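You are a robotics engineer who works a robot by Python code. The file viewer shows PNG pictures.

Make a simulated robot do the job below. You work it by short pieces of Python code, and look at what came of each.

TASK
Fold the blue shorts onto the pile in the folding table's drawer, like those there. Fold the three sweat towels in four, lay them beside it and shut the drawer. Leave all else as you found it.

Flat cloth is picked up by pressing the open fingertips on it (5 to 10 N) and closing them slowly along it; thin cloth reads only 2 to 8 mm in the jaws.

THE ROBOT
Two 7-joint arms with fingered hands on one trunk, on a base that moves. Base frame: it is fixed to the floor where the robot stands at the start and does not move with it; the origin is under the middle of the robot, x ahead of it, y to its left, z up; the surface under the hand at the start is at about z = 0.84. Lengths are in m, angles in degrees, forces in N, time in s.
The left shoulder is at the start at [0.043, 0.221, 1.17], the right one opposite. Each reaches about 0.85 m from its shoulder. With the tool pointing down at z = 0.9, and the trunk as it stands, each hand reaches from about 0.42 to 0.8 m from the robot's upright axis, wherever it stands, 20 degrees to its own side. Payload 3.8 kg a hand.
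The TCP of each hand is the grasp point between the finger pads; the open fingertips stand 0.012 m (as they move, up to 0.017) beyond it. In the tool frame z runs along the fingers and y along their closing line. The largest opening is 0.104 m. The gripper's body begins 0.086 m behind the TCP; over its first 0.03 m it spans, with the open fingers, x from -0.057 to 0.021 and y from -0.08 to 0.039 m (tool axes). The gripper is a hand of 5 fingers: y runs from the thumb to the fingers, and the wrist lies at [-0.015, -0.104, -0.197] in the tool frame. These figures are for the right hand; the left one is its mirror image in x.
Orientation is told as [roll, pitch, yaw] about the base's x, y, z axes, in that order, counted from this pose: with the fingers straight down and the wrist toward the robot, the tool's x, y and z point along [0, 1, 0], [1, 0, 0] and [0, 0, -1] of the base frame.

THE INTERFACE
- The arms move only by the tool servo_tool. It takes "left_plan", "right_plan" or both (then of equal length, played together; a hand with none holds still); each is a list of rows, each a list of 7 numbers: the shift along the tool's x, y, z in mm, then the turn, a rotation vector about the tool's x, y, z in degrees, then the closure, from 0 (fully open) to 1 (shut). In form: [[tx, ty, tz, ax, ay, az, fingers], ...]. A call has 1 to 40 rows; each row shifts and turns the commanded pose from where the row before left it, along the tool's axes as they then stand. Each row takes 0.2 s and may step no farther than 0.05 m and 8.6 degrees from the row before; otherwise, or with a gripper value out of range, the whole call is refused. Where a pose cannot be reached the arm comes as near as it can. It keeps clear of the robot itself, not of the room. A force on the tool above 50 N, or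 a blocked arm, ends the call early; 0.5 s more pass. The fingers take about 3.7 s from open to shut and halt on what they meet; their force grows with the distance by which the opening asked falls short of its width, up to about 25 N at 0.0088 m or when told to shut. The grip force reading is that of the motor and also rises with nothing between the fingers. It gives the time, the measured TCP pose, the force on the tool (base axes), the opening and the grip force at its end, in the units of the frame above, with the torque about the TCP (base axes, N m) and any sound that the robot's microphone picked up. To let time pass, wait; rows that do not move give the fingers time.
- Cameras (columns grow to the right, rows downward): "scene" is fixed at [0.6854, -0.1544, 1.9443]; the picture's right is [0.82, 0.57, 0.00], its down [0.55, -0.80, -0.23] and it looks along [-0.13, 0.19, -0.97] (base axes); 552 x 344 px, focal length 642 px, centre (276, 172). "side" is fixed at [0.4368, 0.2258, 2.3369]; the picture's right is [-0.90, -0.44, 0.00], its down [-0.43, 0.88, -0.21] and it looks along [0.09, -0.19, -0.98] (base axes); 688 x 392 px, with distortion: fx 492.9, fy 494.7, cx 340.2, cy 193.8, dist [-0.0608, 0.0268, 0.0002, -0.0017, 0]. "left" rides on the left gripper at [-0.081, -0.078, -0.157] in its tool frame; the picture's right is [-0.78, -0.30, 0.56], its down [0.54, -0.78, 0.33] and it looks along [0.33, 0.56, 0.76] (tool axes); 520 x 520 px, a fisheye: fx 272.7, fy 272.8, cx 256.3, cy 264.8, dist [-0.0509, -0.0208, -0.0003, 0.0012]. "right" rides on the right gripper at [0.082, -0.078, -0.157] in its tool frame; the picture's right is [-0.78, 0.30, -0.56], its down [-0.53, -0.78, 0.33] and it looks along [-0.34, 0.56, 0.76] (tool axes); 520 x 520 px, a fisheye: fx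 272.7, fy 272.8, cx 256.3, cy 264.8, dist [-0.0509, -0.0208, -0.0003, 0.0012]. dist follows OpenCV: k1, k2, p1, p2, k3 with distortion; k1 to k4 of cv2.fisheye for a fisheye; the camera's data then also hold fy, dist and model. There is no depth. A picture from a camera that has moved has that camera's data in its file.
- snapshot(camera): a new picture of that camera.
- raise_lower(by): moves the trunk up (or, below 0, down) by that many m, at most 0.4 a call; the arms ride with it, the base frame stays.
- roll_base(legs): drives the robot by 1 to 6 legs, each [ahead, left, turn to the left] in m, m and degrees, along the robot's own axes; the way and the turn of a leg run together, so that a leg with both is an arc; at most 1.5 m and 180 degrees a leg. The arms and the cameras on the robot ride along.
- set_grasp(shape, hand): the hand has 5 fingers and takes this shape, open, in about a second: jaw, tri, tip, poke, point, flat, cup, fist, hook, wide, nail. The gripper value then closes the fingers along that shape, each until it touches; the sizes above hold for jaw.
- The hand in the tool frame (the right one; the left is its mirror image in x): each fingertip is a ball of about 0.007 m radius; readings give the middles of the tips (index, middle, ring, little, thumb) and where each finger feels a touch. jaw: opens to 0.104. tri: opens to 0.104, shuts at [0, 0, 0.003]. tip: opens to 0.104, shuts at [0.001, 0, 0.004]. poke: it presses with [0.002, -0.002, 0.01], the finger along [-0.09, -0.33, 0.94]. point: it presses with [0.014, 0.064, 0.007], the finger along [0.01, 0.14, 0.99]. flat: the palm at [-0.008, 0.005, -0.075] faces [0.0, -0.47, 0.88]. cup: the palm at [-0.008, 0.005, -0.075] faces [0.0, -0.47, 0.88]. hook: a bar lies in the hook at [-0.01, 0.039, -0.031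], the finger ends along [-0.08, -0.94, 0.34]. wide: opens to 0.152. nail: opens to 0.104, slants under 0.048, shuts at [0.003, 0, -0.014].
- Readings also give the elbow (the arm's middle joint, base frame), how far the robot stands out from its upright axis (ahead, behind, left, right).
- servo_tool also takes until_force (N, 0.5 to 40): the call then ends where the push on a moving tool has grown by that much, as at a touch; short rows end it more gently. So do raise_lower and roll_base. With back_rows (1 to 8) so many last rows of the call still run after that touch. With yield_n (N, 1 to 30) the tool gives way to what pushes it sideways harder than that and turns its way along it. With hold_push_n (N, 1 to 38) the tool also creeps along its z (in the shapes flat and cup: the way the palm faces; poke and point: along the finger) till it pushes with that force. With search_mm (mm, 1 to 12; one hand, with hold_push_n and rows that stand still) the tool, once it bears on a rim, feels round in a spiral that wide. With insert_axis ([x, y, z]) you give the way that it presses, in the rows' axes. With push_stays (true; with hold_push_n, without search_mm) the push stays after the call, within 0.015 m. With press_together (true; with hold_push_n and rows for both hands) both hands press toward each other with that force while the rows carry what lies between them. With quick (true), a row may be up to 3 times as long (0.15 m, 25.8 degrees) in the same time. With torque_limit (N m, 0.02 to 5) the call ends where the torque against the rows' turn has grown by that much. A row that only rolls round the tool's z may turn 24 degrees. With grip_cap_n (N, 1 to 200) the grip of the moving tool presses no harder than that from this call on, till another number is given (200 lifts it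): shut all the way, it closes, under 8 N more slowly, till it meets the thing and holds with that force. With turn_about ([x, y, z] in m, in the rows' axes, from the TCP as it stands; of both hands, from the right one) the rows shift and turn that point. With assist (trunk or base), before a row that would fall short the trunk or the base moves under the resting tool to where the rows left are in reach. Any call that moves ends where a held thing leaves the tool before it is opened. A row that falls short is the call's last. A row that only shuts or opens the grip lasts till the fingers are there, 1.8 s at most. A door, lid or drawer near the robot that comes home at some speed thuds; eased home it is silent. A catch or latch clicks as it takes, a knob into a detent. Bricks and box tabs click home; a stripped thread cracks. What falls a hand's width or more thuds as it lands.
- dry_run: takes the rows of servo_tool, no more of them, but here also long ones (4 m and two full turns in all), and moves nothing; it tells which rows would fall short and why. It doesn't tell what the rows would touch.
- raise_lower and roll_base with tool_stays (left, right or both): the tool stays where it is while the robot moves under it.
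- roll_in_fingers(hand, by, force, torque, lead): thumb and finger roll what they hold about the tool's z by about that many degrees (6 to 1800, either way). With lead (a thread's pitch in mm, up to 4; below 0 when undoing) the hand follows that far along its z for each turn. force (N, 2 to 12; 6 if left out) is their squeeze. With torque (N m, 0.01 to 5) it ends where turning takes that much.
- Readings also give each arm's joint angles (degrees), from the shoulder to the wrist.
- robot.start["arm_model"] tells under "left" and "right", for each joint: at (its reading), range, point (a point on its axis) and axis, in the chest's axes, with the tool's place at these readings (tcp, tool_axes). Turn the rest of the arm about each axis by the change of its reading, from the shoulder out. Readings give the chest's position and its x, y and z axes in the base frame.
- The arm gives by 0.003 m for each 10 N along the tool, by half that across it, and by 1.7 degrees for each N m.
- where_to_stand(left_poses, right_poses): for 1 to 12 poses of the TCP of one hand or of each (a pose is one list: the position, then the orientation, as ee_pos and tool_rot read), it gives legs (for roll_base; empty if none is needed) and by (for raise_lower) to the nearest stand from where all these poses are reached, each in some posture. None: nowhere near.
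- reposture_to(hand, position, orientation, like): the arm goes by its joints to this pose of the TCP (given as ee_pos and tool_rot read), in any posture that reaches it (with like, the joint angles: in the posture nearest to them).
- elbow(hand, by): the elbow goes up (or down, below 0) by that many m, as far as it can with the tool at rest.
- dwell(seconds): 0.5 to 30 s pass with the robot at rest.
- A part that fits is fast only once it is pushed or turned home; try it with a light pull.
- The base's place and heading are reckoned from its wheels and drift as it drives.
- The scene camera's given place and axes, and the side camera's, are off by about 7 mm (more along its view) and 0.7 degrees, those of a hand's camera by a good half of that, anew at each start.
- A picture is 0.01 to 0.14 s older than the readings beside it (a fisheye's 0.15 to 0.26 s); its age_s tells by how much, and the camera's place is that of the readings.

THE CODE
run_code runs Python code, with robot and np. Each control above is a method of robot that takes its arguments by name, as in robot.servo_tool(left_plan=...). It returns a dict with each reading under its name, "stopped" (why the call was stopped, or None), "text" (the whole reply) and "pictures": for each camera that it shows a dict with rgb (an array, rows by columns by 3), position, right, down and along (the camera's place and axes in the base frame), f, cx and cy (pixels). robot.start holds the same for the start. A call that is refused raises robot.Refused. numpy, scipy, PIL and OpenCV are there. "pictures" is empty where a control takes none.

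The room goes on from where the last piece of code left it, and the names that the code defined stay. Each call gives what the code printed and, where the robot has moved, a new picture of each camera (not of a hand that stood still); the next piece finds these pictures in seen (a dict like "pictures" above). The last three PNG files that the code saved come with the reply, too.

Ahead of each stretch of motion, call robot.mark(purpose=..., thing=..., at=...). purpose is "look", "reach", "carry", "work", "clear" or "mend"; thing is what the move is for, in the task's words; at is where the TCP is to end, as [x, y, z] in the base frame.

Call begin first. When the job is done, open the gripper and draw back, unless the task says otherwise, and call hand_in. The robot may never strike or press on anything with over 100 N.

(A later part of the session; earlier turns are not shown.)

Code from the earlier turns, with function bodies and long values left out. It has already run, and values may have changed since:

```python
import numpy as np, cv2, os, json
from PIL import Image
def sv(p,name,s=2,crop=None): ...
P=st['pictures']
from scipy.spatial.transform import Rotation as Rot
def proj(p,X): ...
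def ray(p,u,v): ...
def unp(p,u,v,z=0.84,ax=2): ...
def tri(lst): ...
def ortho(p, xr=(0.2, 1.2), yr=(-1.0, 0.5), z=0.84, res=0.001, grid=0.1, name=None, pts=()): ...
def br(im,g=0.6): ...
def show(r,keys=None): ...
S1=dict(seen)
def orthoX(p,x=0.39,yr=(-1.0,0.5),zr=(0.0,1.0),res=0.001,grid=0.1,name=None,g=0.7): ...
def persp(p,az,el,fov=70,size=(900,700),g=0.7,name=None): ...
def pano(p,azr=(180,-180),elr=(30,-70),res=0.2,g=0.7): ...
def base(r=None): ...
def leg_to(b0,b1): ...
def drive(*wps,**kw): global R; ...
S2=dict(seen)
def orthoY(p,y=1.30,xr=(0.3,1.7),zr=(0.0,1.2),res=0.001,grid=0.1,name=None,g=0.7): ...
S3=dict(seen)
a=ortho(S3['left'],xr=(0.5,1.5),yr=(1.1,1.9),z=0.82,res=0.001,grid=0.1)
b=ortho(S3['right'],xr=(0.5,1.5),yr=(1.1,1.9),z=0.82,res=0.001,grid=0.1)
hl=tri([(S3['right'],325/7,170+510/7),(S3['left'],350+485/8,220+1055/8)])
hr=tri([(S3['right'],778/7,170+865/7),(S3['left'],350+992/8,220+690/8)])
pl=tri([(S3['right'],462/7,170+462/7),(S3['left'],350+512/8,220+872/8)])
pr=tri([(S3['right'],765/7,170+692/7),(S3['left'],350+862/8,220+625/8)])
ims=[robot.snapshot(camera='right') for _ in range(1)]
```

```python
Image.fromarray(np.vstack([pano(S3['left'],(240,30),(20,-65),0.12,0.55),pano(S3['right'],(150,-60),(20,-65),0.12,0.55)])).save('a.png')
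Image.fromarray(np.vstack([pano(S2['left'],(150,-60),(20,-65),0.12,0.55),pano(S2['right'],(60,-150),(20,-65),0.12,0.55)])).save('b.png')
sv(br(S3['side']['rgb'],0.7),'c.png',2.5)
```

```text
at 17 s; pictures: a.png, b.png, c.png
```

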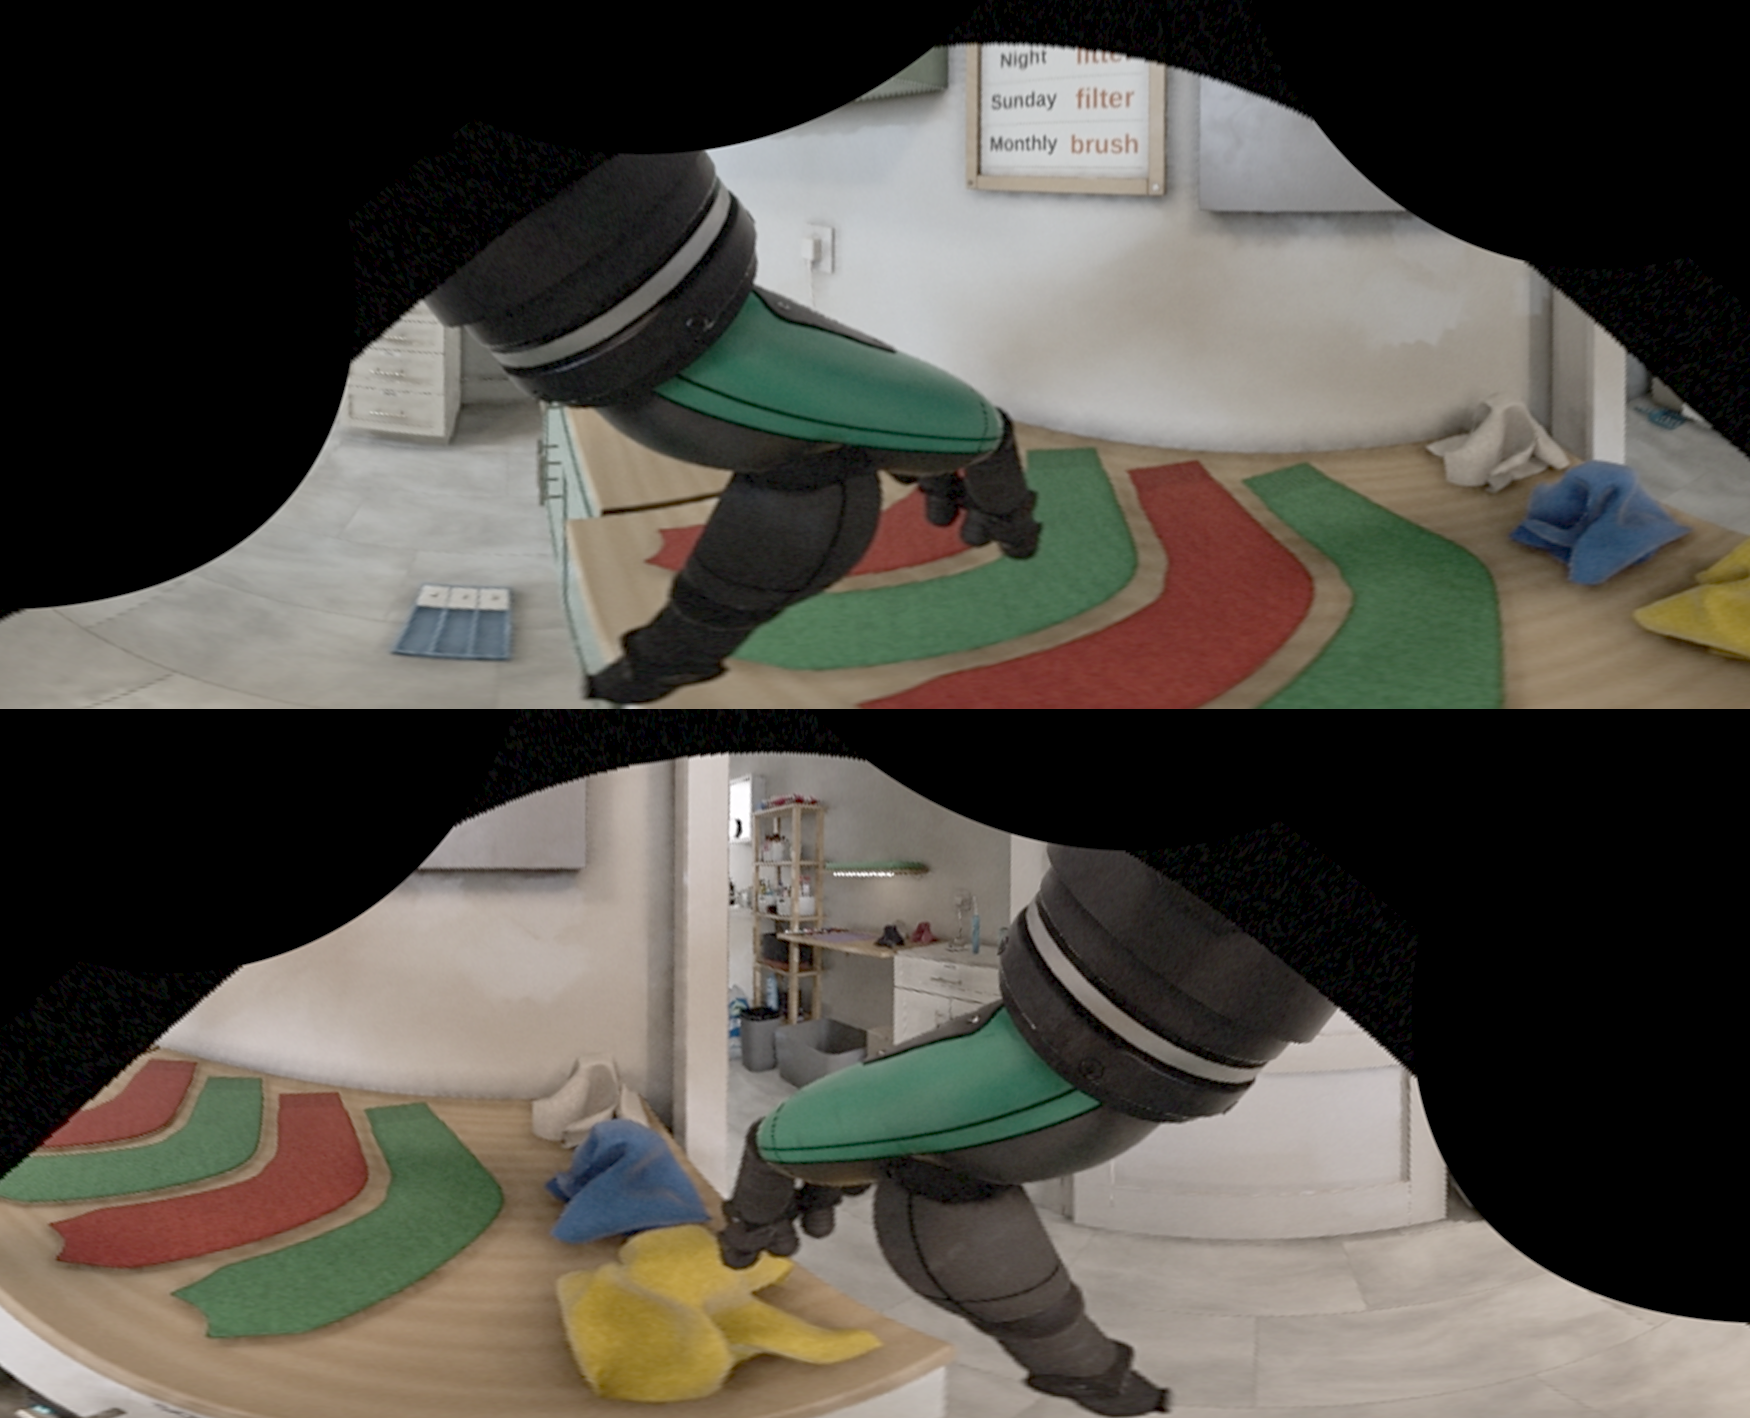

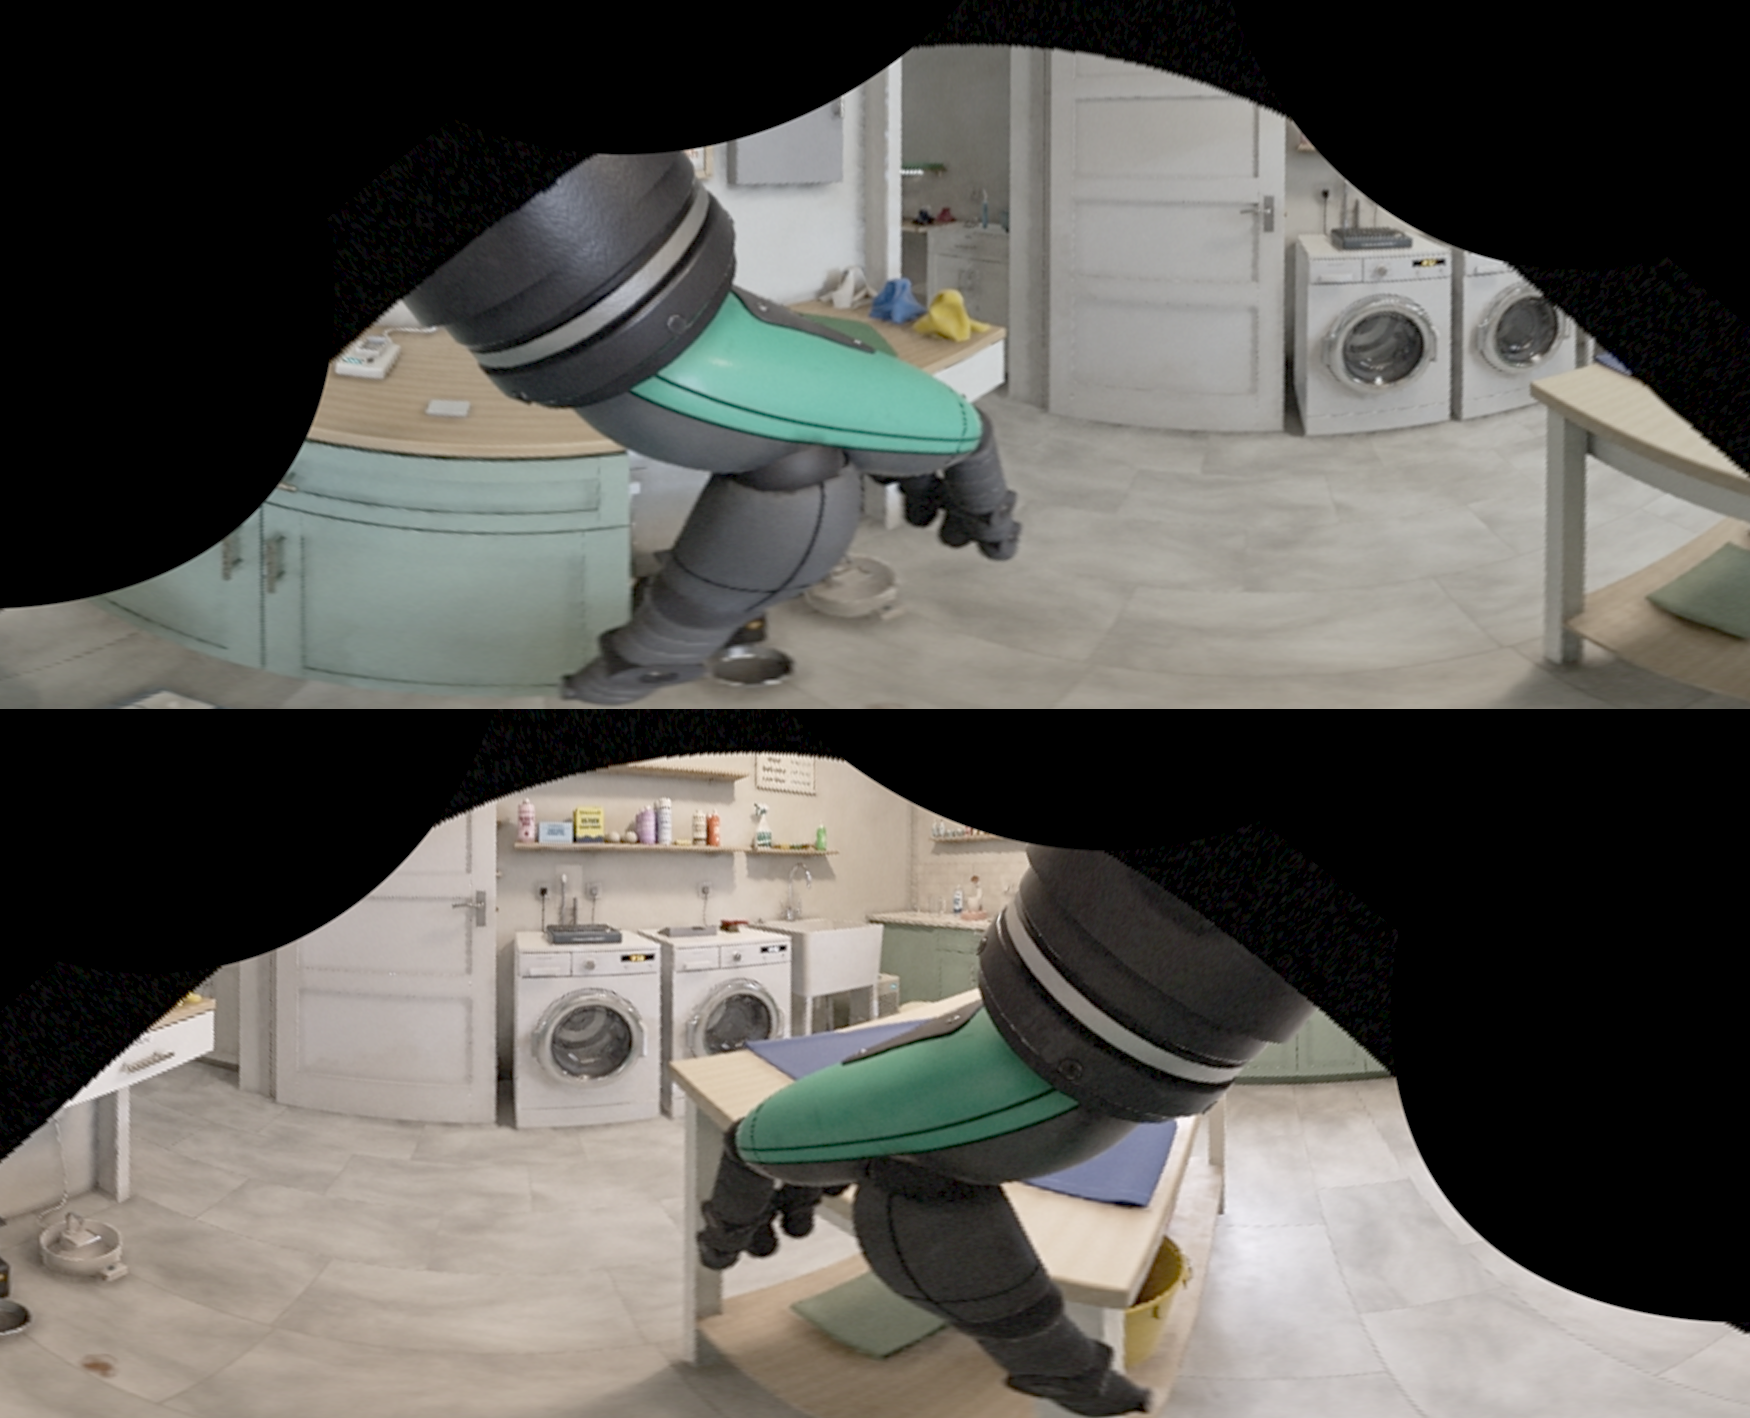

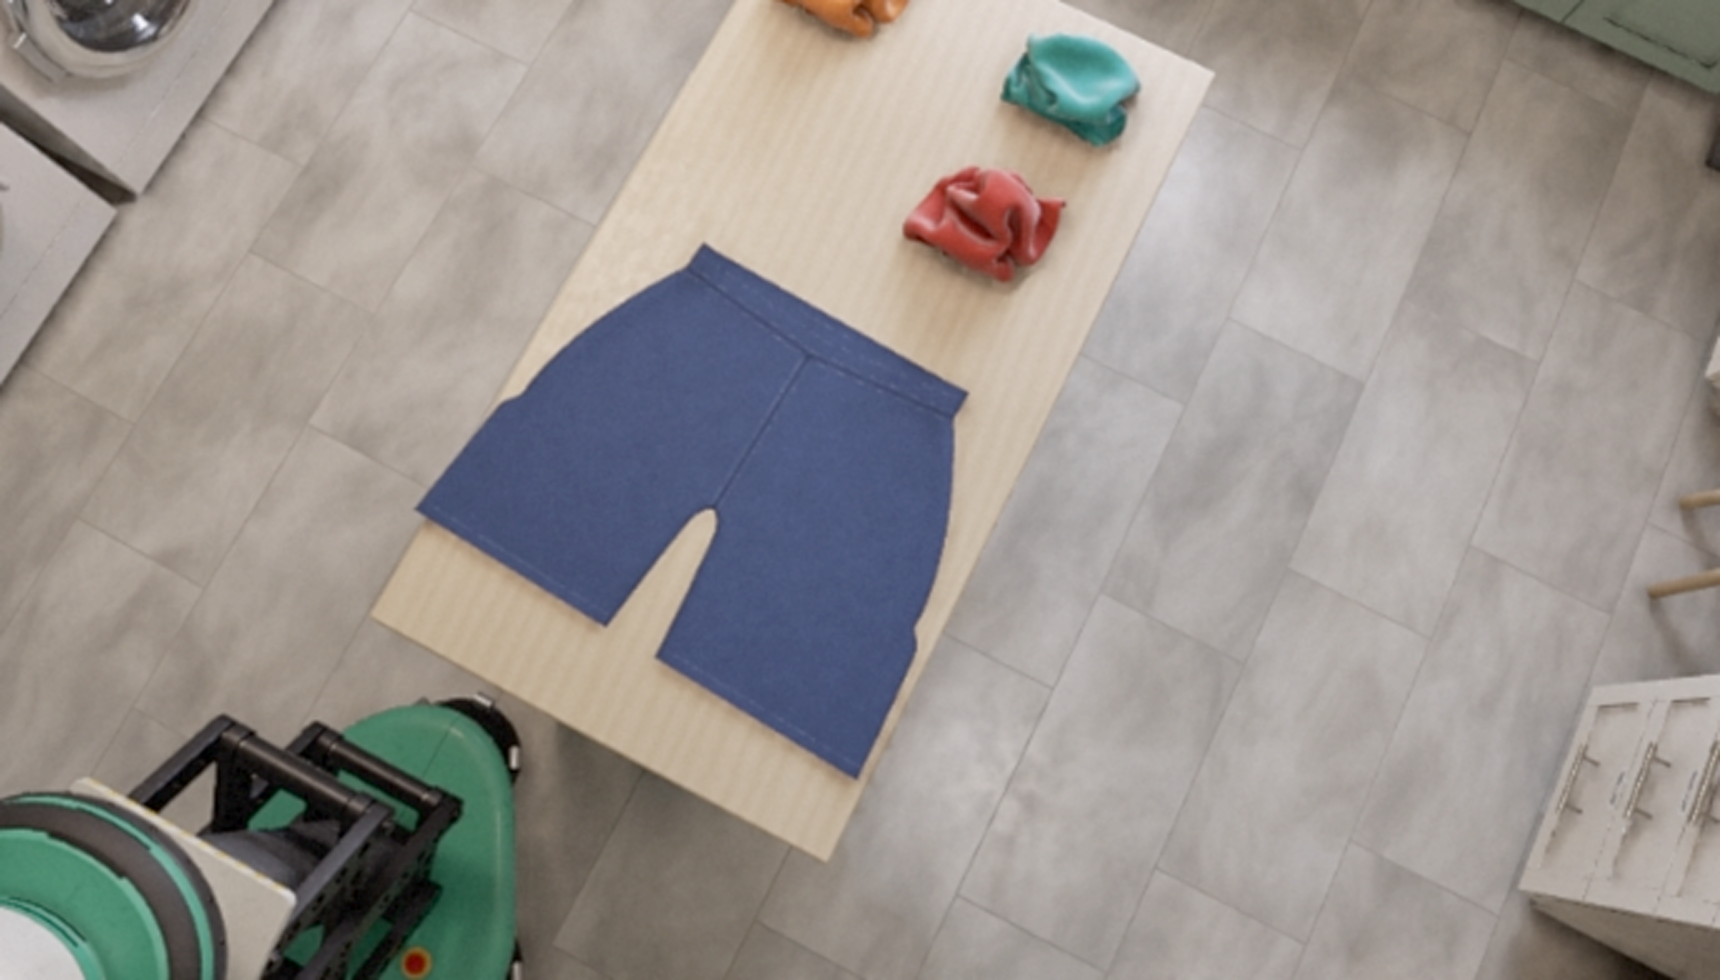

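```python
robot.mark(purpose='look',thing="folding table's drawer",at=[1.22,0.3,0.986])
drive((1.33,0.75,118),(1.58,0.58,155),(1.70,0.25,188));
```

```text
legs [[-0.069, -0.261, 28.9], [-0.304, -0.05, 37.0], [-0.17, 0.313, 33.0]]
left pos [1.1885, 0.0113, 1.035] rot [0.4, 0.3, -173.1] F [-0.2, 0.1, -0.1] w 0.1037 g 0.1 q [65.7, 42.2, -42.7, 112.8, 45.8, -98.0, 46.8] el [1.4968, -0.1929, 1.0709]
right pos [1.2291, 0.3341, 0.9855] rot [0.1, -0.1, -173.1] F [0.2, -0.4, -0.1] w 0.1037 g 0.0 q [53.8, 49.8, -42.5, 131.3, 42.7, -97.6, 56.9] el [1.4431, 0.6398, 1.0478]
t 23.5 base [1.6999, 0.2364, -173.3] chest [1.6945, 0.2367, 1.1749] trunk [-0.247, 0.21] out [0.61, 0.38, 0.48, 0.5] STOP None
at 23 s; pictures: scene, right, left, side
```

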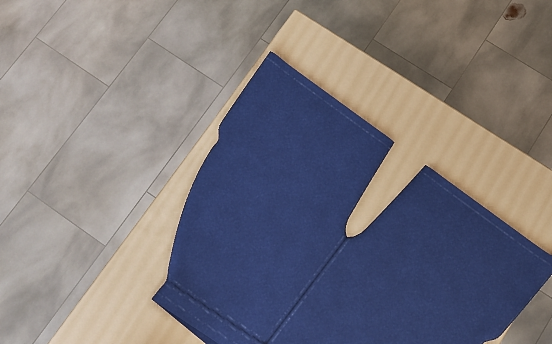

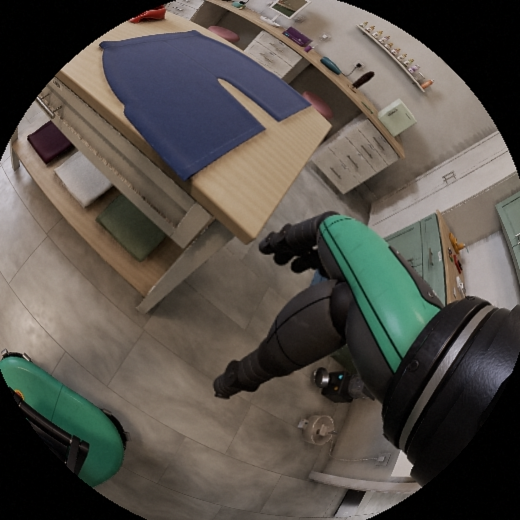

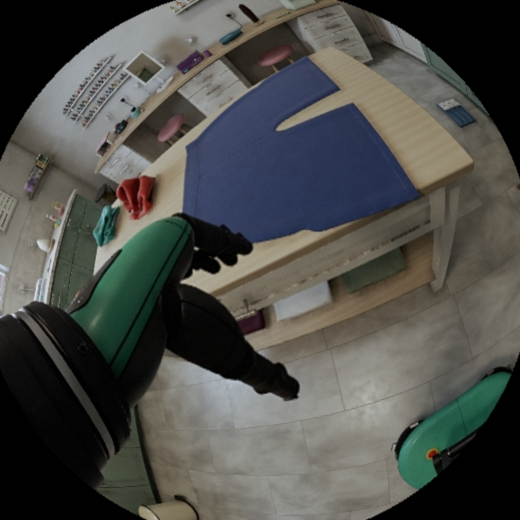

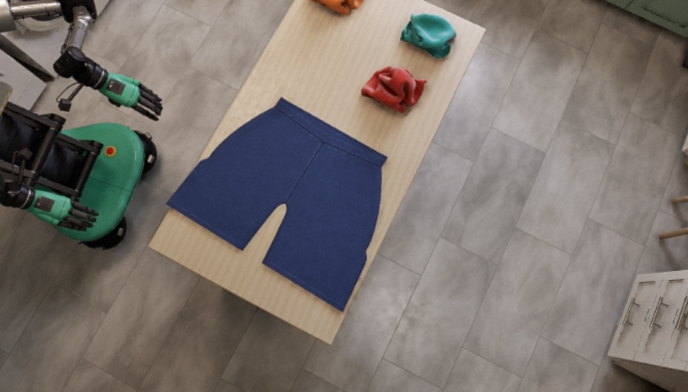

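```python
S4=dict(seen)
a=orthoX(S4['left'],x=1.0,zr=(0.4,0.95)); b=orthoX(S4['right'],x=1.0,zr=(0.4,0.95))
Image.fromarray(np.vstack([a,b])).save('a.png')
a=ortho(S4['left'],xr=(0.3,1.2),yr=(-0.9,0.5),res=0.0013); b=ortho(S4['right'],xr=(0.3,1.2),yr=(-0.9,0.5),res=0.0013)
Image.fromarray(np.vstack([a,b])).save('b.png')
a=cv2.resize(br(S4['right']['rgb'][60:160,10:130]),None,fx=8,fy=8,interpolation=cv2.INTER_CUBIC)
b=cv2.resize(br(S4['left']['rgb'][260:360,190:310]),None,fx=8,fy=8,interpolation=cv2.INTER_CUBIC)
Image.fromarray(np.hstack([a,b])).save('c.png')
```

```text
at 23 s; pictures: a.png, b.png, c.png
```

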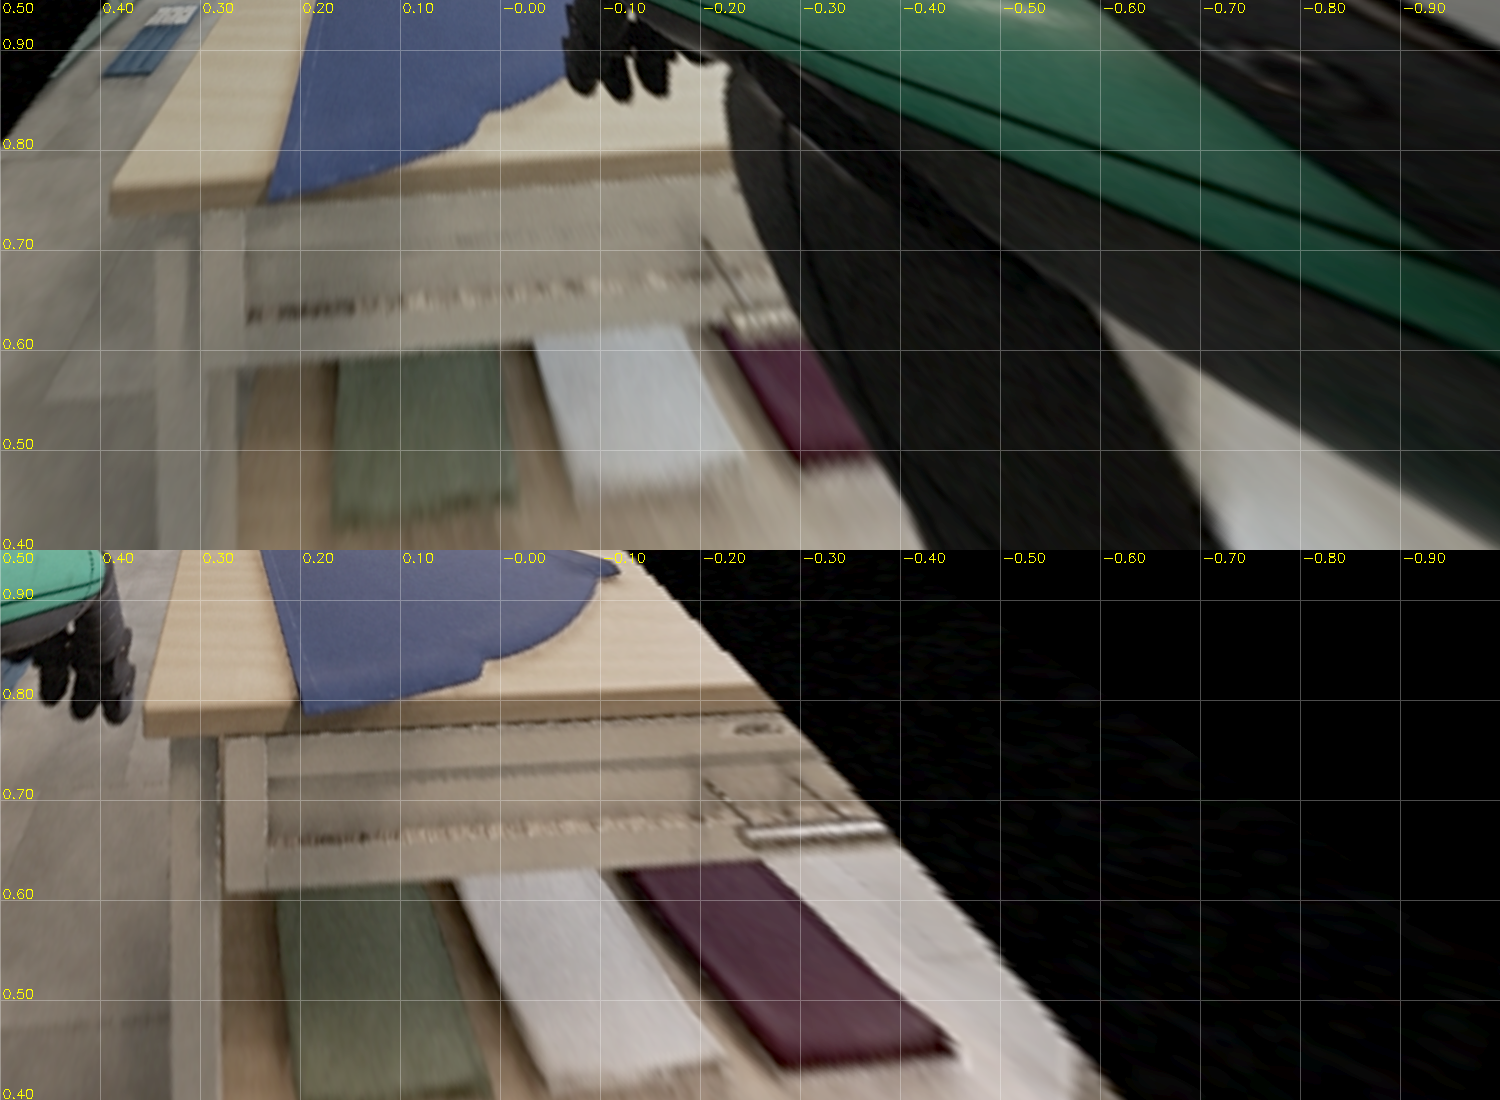

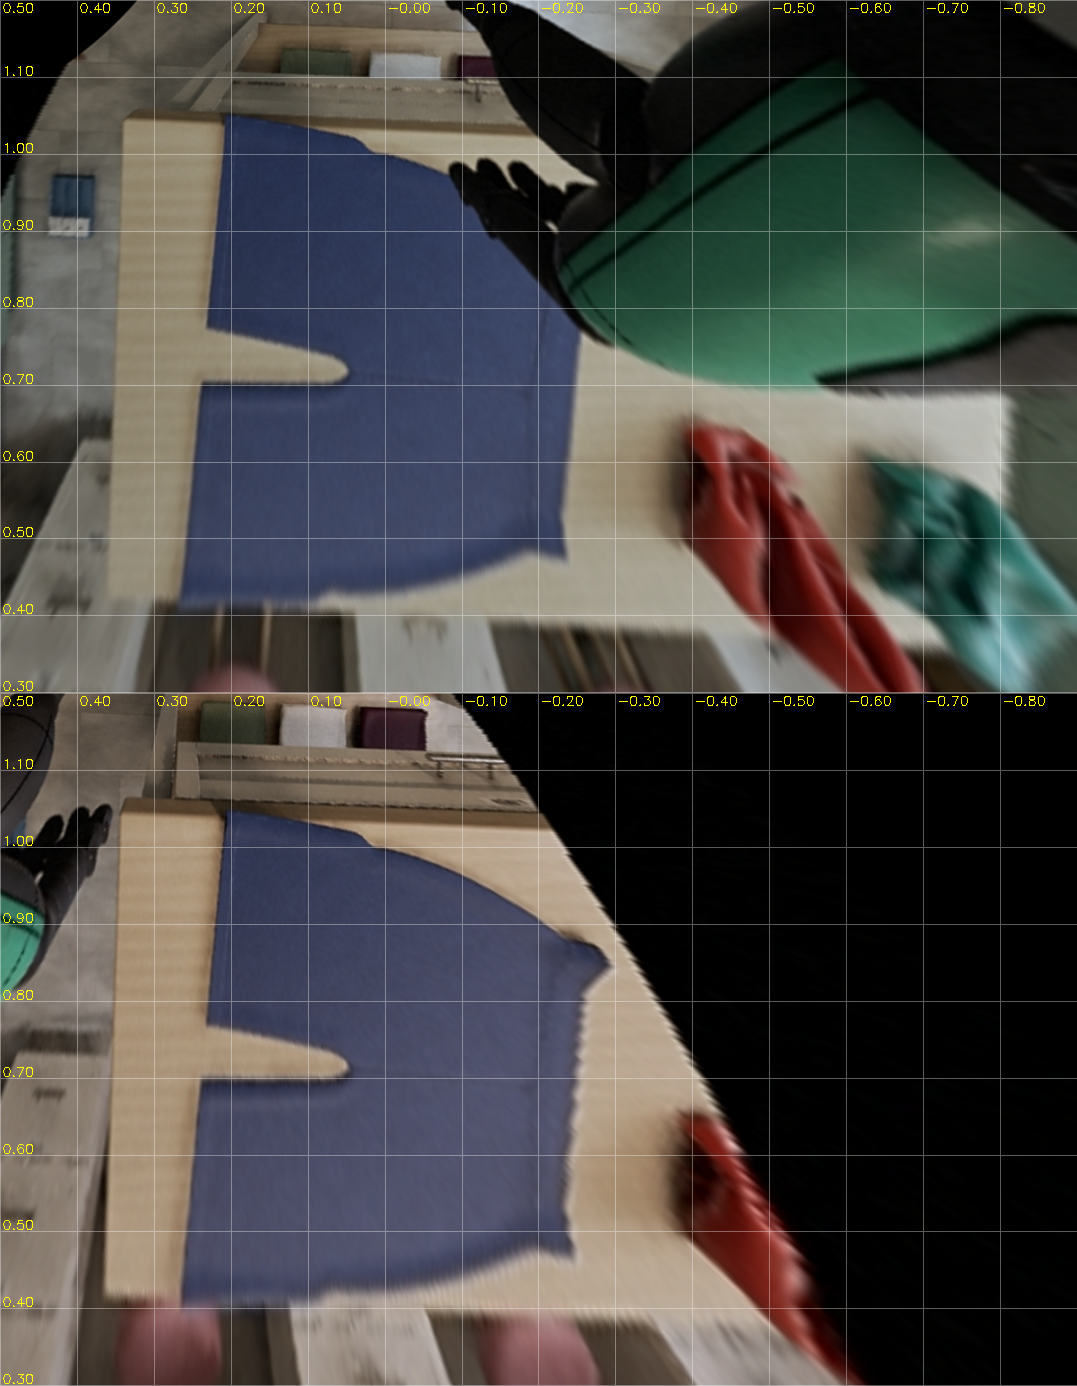

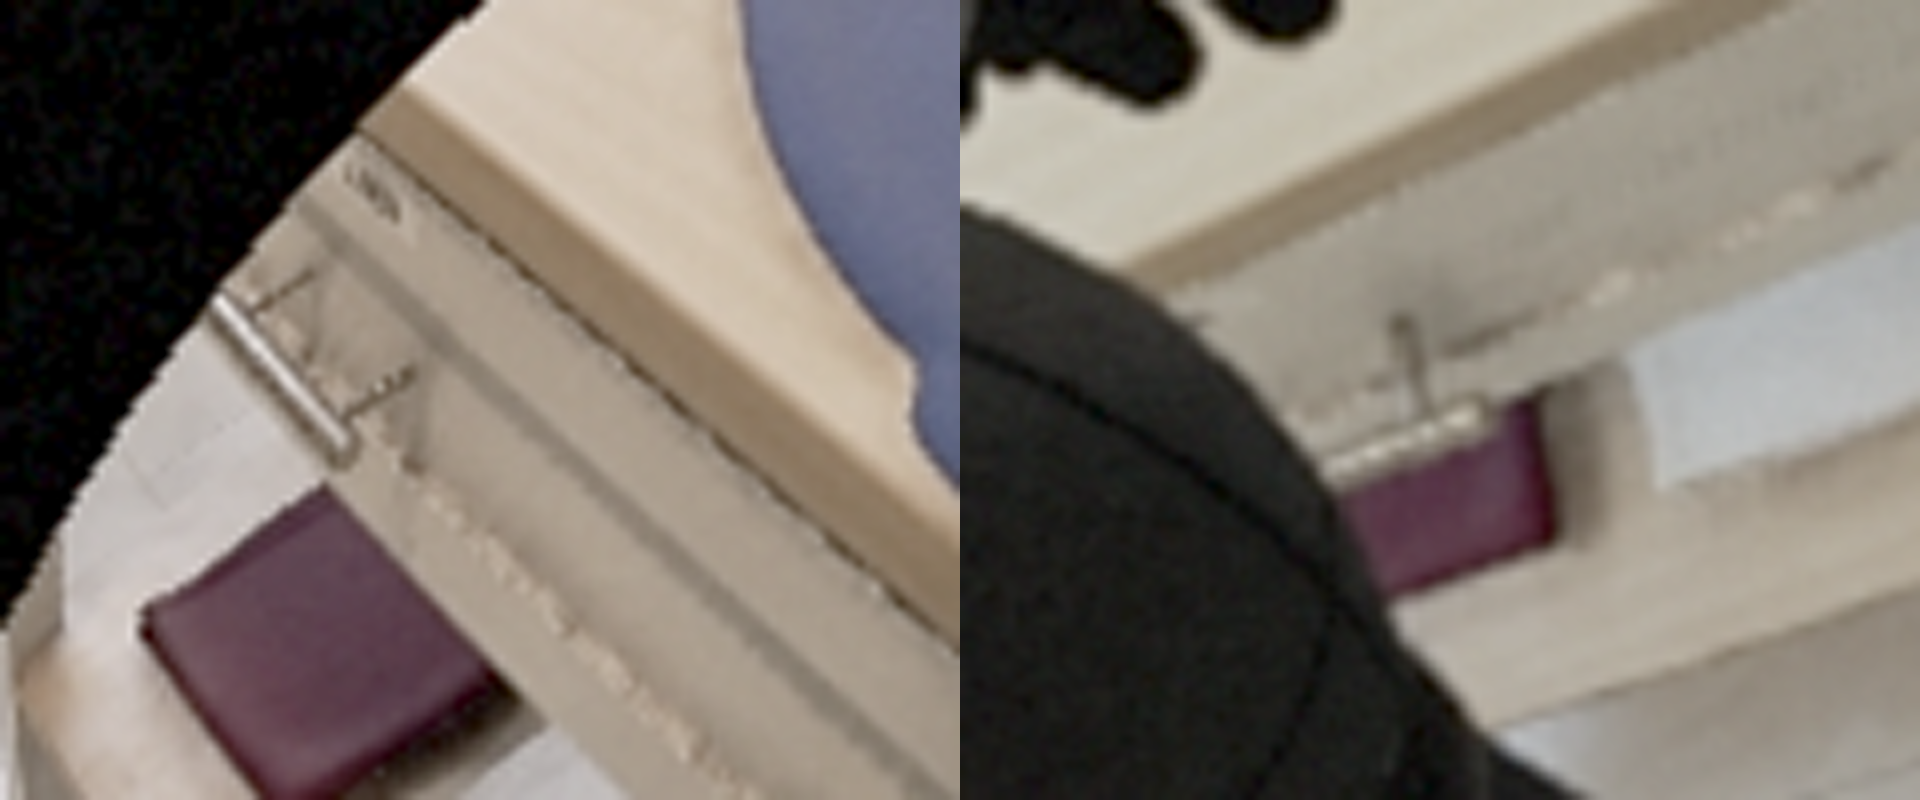

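```python
print('end',tri([(S4['right'],10+345/8-.44,60+445/8-.44),(S4['left'],190+(1485-960)/8-.44,260+415/8-.44)]))
print('post',tri([(S4['right'],10+412/8-.44,60+372/8-.44),(S4['left'],190+(1403-960)/8-.44,260+320/8-.44)]))
LM={'A':(0.392,0.34,0.84),'B':(1.025,0.34,0.84),'C':(0.39,-0.80,0.84),'crotch':(0.712,0.036,0.845),'h1':(0.408,0.245,0.845),'h2':(0.69,0.229,0.845),'h3':(0.76,0.223,0.845),'h4':(1.04,0.205,0.845),'w1':(0.495,-0.24,0.845),'n1':(0.425,0.055,0.845),'n2':(0.995,0.012,0.845)}
def tiles(p,names,half=12,s=8,pts=None):
    out=[]; cs={}
    for n in names:
        u,v=proj(p,(pts or LM)[n]); u0=int(round(u)); v0=int(round(v))
        H,W=p['rgb'].shape[:2]
        if not(0<=u0<W and 0<=v0<H): continue
        pad=cv2.copyMakeBorder(p['rgb'],half,half,half,half,cv2.BORDER_CONSTANT)
        t=cv2.resize(br(pad[v0:v0+2*half+1,u0:u0+2*half+1],0.7),None,fx=s,fy=s,interpolation=cv2.INTER_CUBIC)
        cv2.putText(t,'%s %d,%d'%(n,u0,v0),(2,12),0,0.45,(255,0,0),1)
        c=half*s+s//2; cv2.drawMarker(t,(c,c),(255,0,255),cv2.MARKER_CROSS,8,1)
        out.append(t); cs[n]=(u0,v0)
    return out,cs
names=['A','B','C','crotch','h1','h2','h3','h4','w1']
rows=[]
for nm,p in [('side',S1['side']),('scene',S1['scene']),('Pl',P['left']),('Pr',P['right']),('S1r',S1['right']),('S4l',S4['left']),('S4r',S4['right'])]:
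    t,cs=tiles(p,names); print(nm,cs)
    t+= [np.zeros_like(t[0])]*(9-len(t)); rows.append(np.hstack(t))
Image.fromarray(np.vstack(rows)).save('a.png')
```

```text
end (array([ 1.05287972, -0.16318958,  0.7435179 ]), [0.339982994412042, 0.3619924389892948])
post (array([ 1.01319921, -0.18728723,  0.73460995]), [0.25182254325788106, 0.2626519182862656])
side {'A': (337, 344), 'B': (151, 249), 'C': (484, 28), 'crotch': (287, 205), 'h1': (346, 312), 'h2': (264, 265), 'h3': (244, 253), 'h4': (168, 208), 'w1': (388, 157)}
scene {'A': (296, 10), 'crotch': (351, 239), 'h1': (274, 52), 'h2': (400, 143), 'h3': (432, 167), 'w1': (154, 301)}
Pl {'A': (268, 463), 'B': (190, 191), 'crotch': (355, 194), 'h1': (318, 442), 'h2': (263, 271), 'h3': (254, 238), 'h4': (226, 154)}
Pr {'B': (149, 39), 'C': (407, 446), 'crotch': (164, 131), 'h2': (82, 92), 'h3': (109, 79), 'h4': (187, 52), 'w1': (256, 339)}
S1r {'A': (51, 82), 'B': (197, 28), 'C': (422, 353), 'crotch': (230, 84), 'h1': (80, 88), 'h2': (167, 53), 'h3': (183, 49), 'h4': (228, 41), 'w1': (300, 200)}
S4l {'A': (321, 46), 'B': (467, 153), 'C': (103, 219), 'crotch': (270, 130), 'h1': (299, 57), 'h2': (334, 87), 'h3': (345, 100), 'h4': (415, 189), 'w1': (183, 149)}
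S4r {'A': (328, 118), 'B': (257, 229), 'C': (128, 1), 'crotch': (216, 74), 'h1': (308, 100), 'h2': (277, 117), 'h3': (265, 123), 'h4': (188, 176), 'w1': (191, 29)}
at 23 s; pictures: a.png
```

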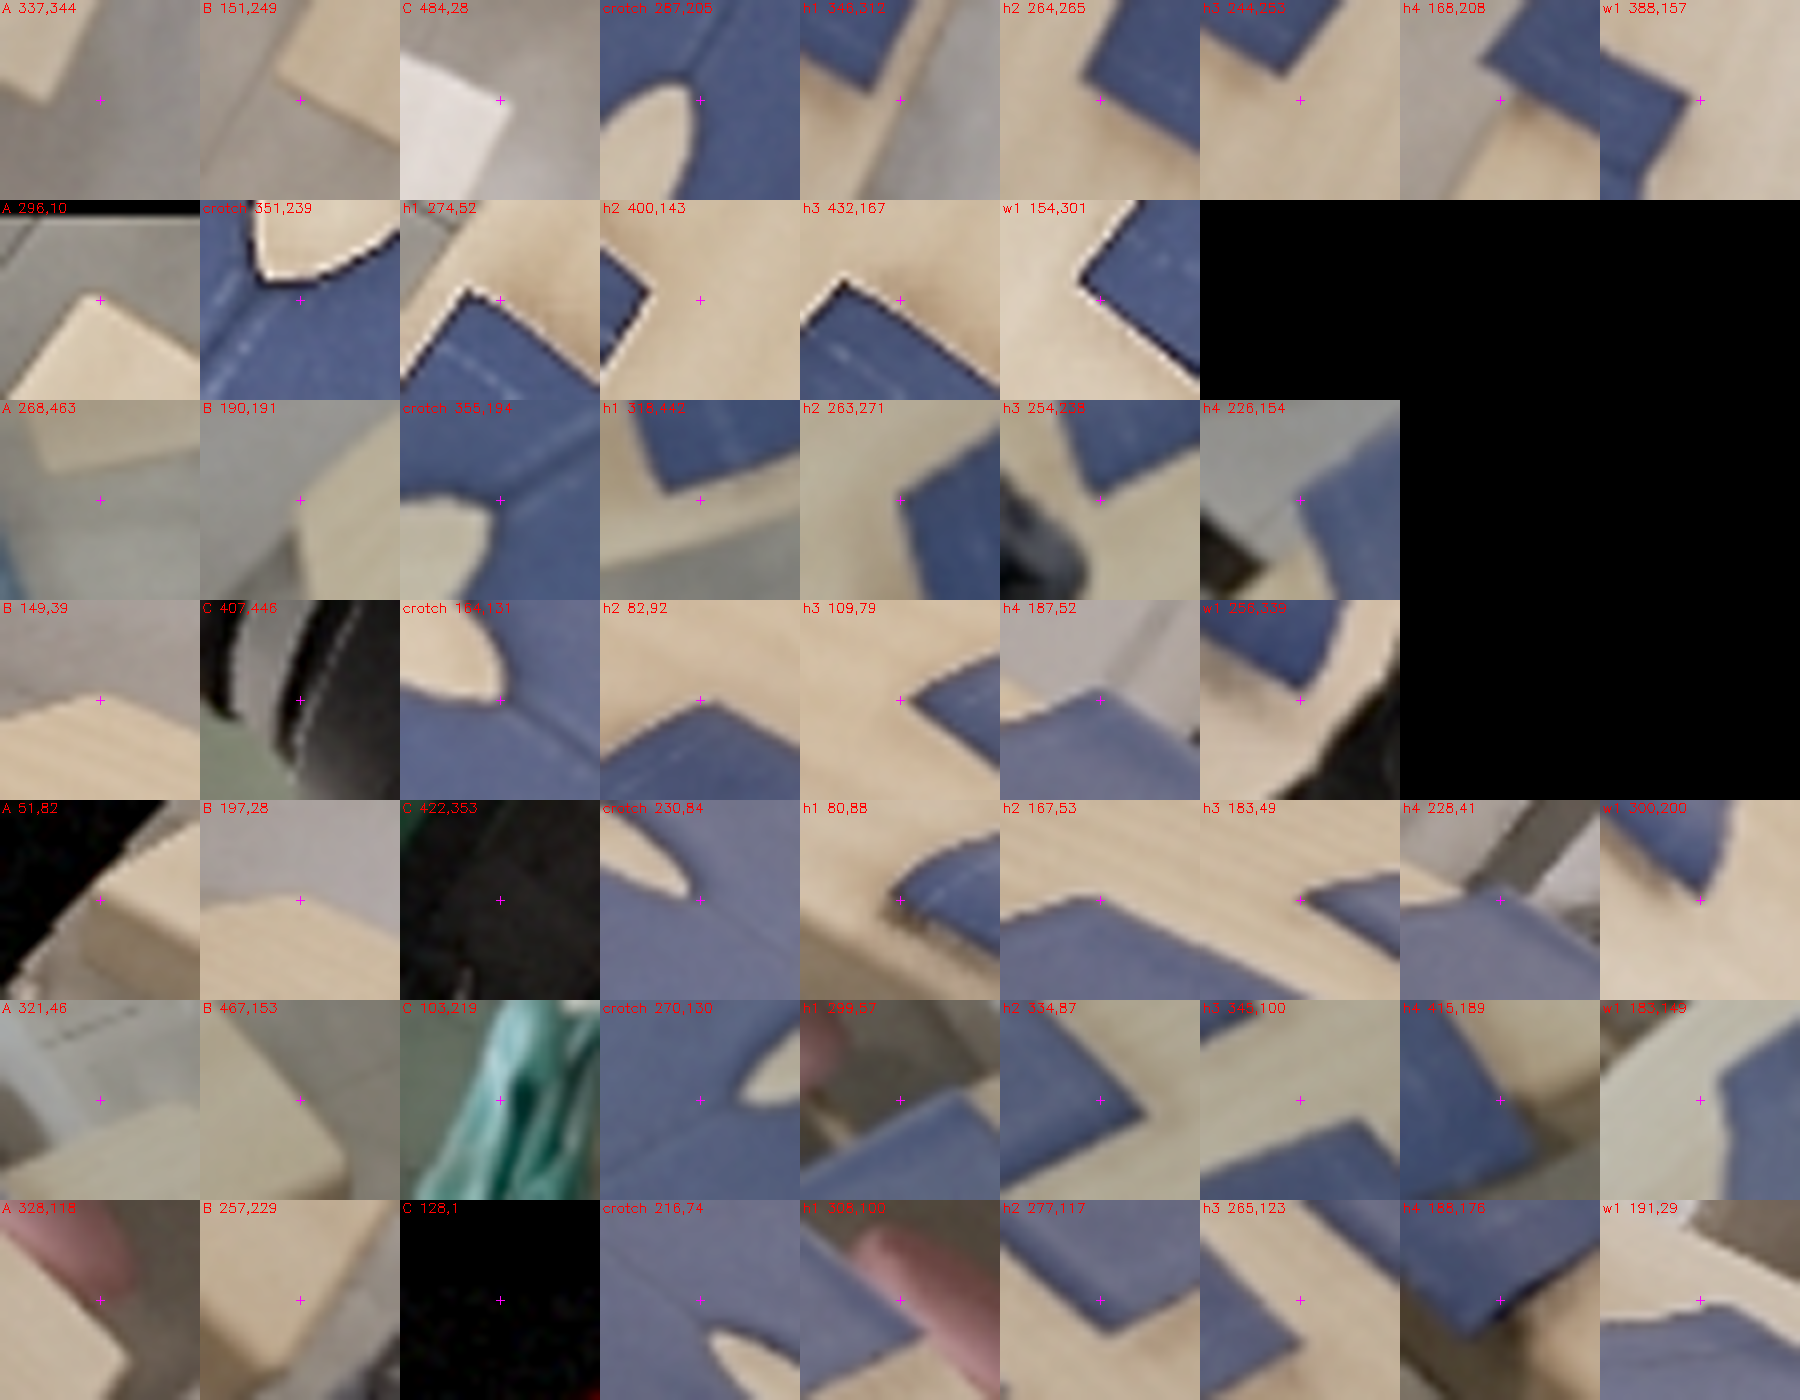

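```python
from scipy.optimize import least_squares
cams={'side':S1['side'],'scene':S1['scene'],'Pl':P['left'],'Pr':P['right'],'S1r':S1['right'],'S4l':S4['left'],'S4r':S4['right']}
picks={'side':dict(A=(47,104),B=(274,73),C=(514,108),crotch=(688,87),h1=(869,96),h2=(1081,77),h3=(1283,79),h4=(1478,61),w1=(1692,97)),
'scene':dict(A=(92,290),crotch=(266,282),h1=(469,288),h2=(651,292),h3=(845,281),w1=(1078,280)),
'Pl':dict(A=(48,475),B=(298,503),crotch=(494,515),h1=(667,495),h2=(896,497),h3=(1095,499),h4=(1293,499)),
'Pr':dict(B=(105,693),crotch=(504,703),h2=(713,701),h3=(908,700),h4=(1101,686),w1=(1301,692)),
'S1r':dict(A=(90,895),B=(305,893),crotch=(690,898),h1=(887,896),h2=(1097,897),h3=(1300,897),h4=(1500,886),w1=(1706,900)),
'S4l':dict(A=(178,1102),B=(347,1168),crotch=(738,1100),h1=(960,1088),h2=(1147,1115),h3=(1360,1118),h4=(1537,1155),w1=(1717,1082)),
'S4r':dict(A=(132,1362),B=(268,1362),crotch=(708,1332),h1=(925,1333),h2=(1110,1336),h3=(1305,1345),h4=(1465,1338),w1=(1720,1303))}
obs=[]
for c,d in picks.items():
    for n,(a,b) in d.items():
        u,v=np.round(proj(cams[c],LM[n])); obs.append((c,n,u+(a%200-99.5)/8,v+(b%200-99.5)/8))
def adj(p,d):
    q=dict(p); M=np.array([p['right'],p['down'],p['along']]).T
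    U,_,Vt=np.linalg.svd(M); M=U@Vt
    q['position']=np.array(p['position'])+M@d[:3]; M=M@Rot.from_rotvec(d[3:6]).as_matrix()
    q['right'],q['down'],q['along']=M.T; return q
def se2(t):
    c,s=np.cos(t[2]),np.sin(t[2]); return np.array([[c,-s,0],[s,c,0],[0,0,1]]),np.array([t[0],t[1],0])
def xf(p,t):
    M,o=se2(t); q=dict(p); q['position']=M@np.array(p['position'])+o
    for k in ('right','down','along'): q[k]=M@np.array(p[k])
    return q
sh=['crotch','h1','h2','h3','h4','w1']
def unpack(x):
    d=dict(side=x[0:6],scene=x[6:12],left=x[12:18],right=x[18:24]); t1=x[24:27]; t4=x[27:30]
    ax,ay,th,D,L,z=x[30:36]; M,_=se2((0,0,th)); A=np.array([ax,ay,z])
    L3={'A':A,'B':A+M@[D,0,0],'C':A+M@[0,-L,0]}
    for i,n in enumerate(sh): L3[n]=x[36+3*i:39+3*i]
    C={'side':adj(cams['side'],d['side']),'scene':adj(cams['scene'],d['scene']),'Pl':adj(cams['Pl'],d['left']),'Pr':adj(cams['Pr'],d['right']),
       'S1r':xf(adj(cams['S1r'],d['right']),t1),'S4l':xf(adj(cams['S4l'],d['left']),t4),'S4r':xf(adj(cams['S4r'],d['right']),t4)}
    return d,t1,t4,L3,C
def res(x):
    d,t1,t4,L3,C=unpack(x); r=[]
    for c,n,u,v in obs: r+=list((proj(C[c],L3[n])-[u,v])/0.6)
    for k in ('side','scene'): r+=list(d[k]/[.005,.005,.008,.008,.008,.008])
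    for k in ('left','right'): r+=list(d[k]/[.004,.004,.004,.006,.006,.006])
    r+=list(t1/[.005,.005,.01])+list(t4/[.1,.1,.1])+[(x[35]-0.84)/0.005]+[(L3[n][2]-x[35]-0.006)/0.005 for n in sh]
    return np.array(r)
x0=np.r_[np.zeros(30),0.392,0.34,0,0.63,1.14,0.84,np.array([LM[n] for n in sh]).ravel()]
sol=least_squares(res,x0,loss='soft_l1',x_scale=0.01); CAL,t1,t4,L3,C=unpack(sol.x)
print(np.sqrt(np.mean(res(sol.x)[:2*len(obs)]**2))*0.6)
for k,v in CAL.items(): print(k,(v[:3]*1000).round(1),np.degrees(v[3:]).round(2))
print(t1,t4,np.degrees(t4[2])); print(sol.x[30:36]); print({k:v.round(4).tolist() for k,v in L3.items()})
```

```text
0.37576556858953597
side [-0.8  1.2  4.2] [-0.12  0.25 -0.69]
scene [ 0.7 -0.1 -9.2] [-0.17  0.33  0.35]
left [ 1.1 -0.3 -0.9] [-0.04  0.29 -0.16]
right [-0.1 -0.4 -0.9] [-0.34 -0.03 -0.18]
[ 0.00292785  0.00224704 -0.00435274] [-0.01115165 -0.03087757  0.02539309] 1.4549166893669045
[ 0.39785232  0.34637488 -0.01299633  0.62643211  1.14674064  0.83765885]
{'A': [0.3979, 0.3464, 0.8377], 'B': [1.0242, 0.3382, 0.8377], 'C': [0.3829, -0.8003, 0.8377], 'crotch': [0.7116, 0.0357, 0.8409], 'h1': [0.4085, 0.2474, 0.8444], 'h2': [0.6903, 0.2272, 0.8423], 'h3': [0.76, 0.2221, 0.8416], 'h4': [1.039, 0.2039, 0.8458], 'w1': [0.4946, -0.2401, 0.8452]}
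at 23 s; pictures: none, as the robot has not moved
```

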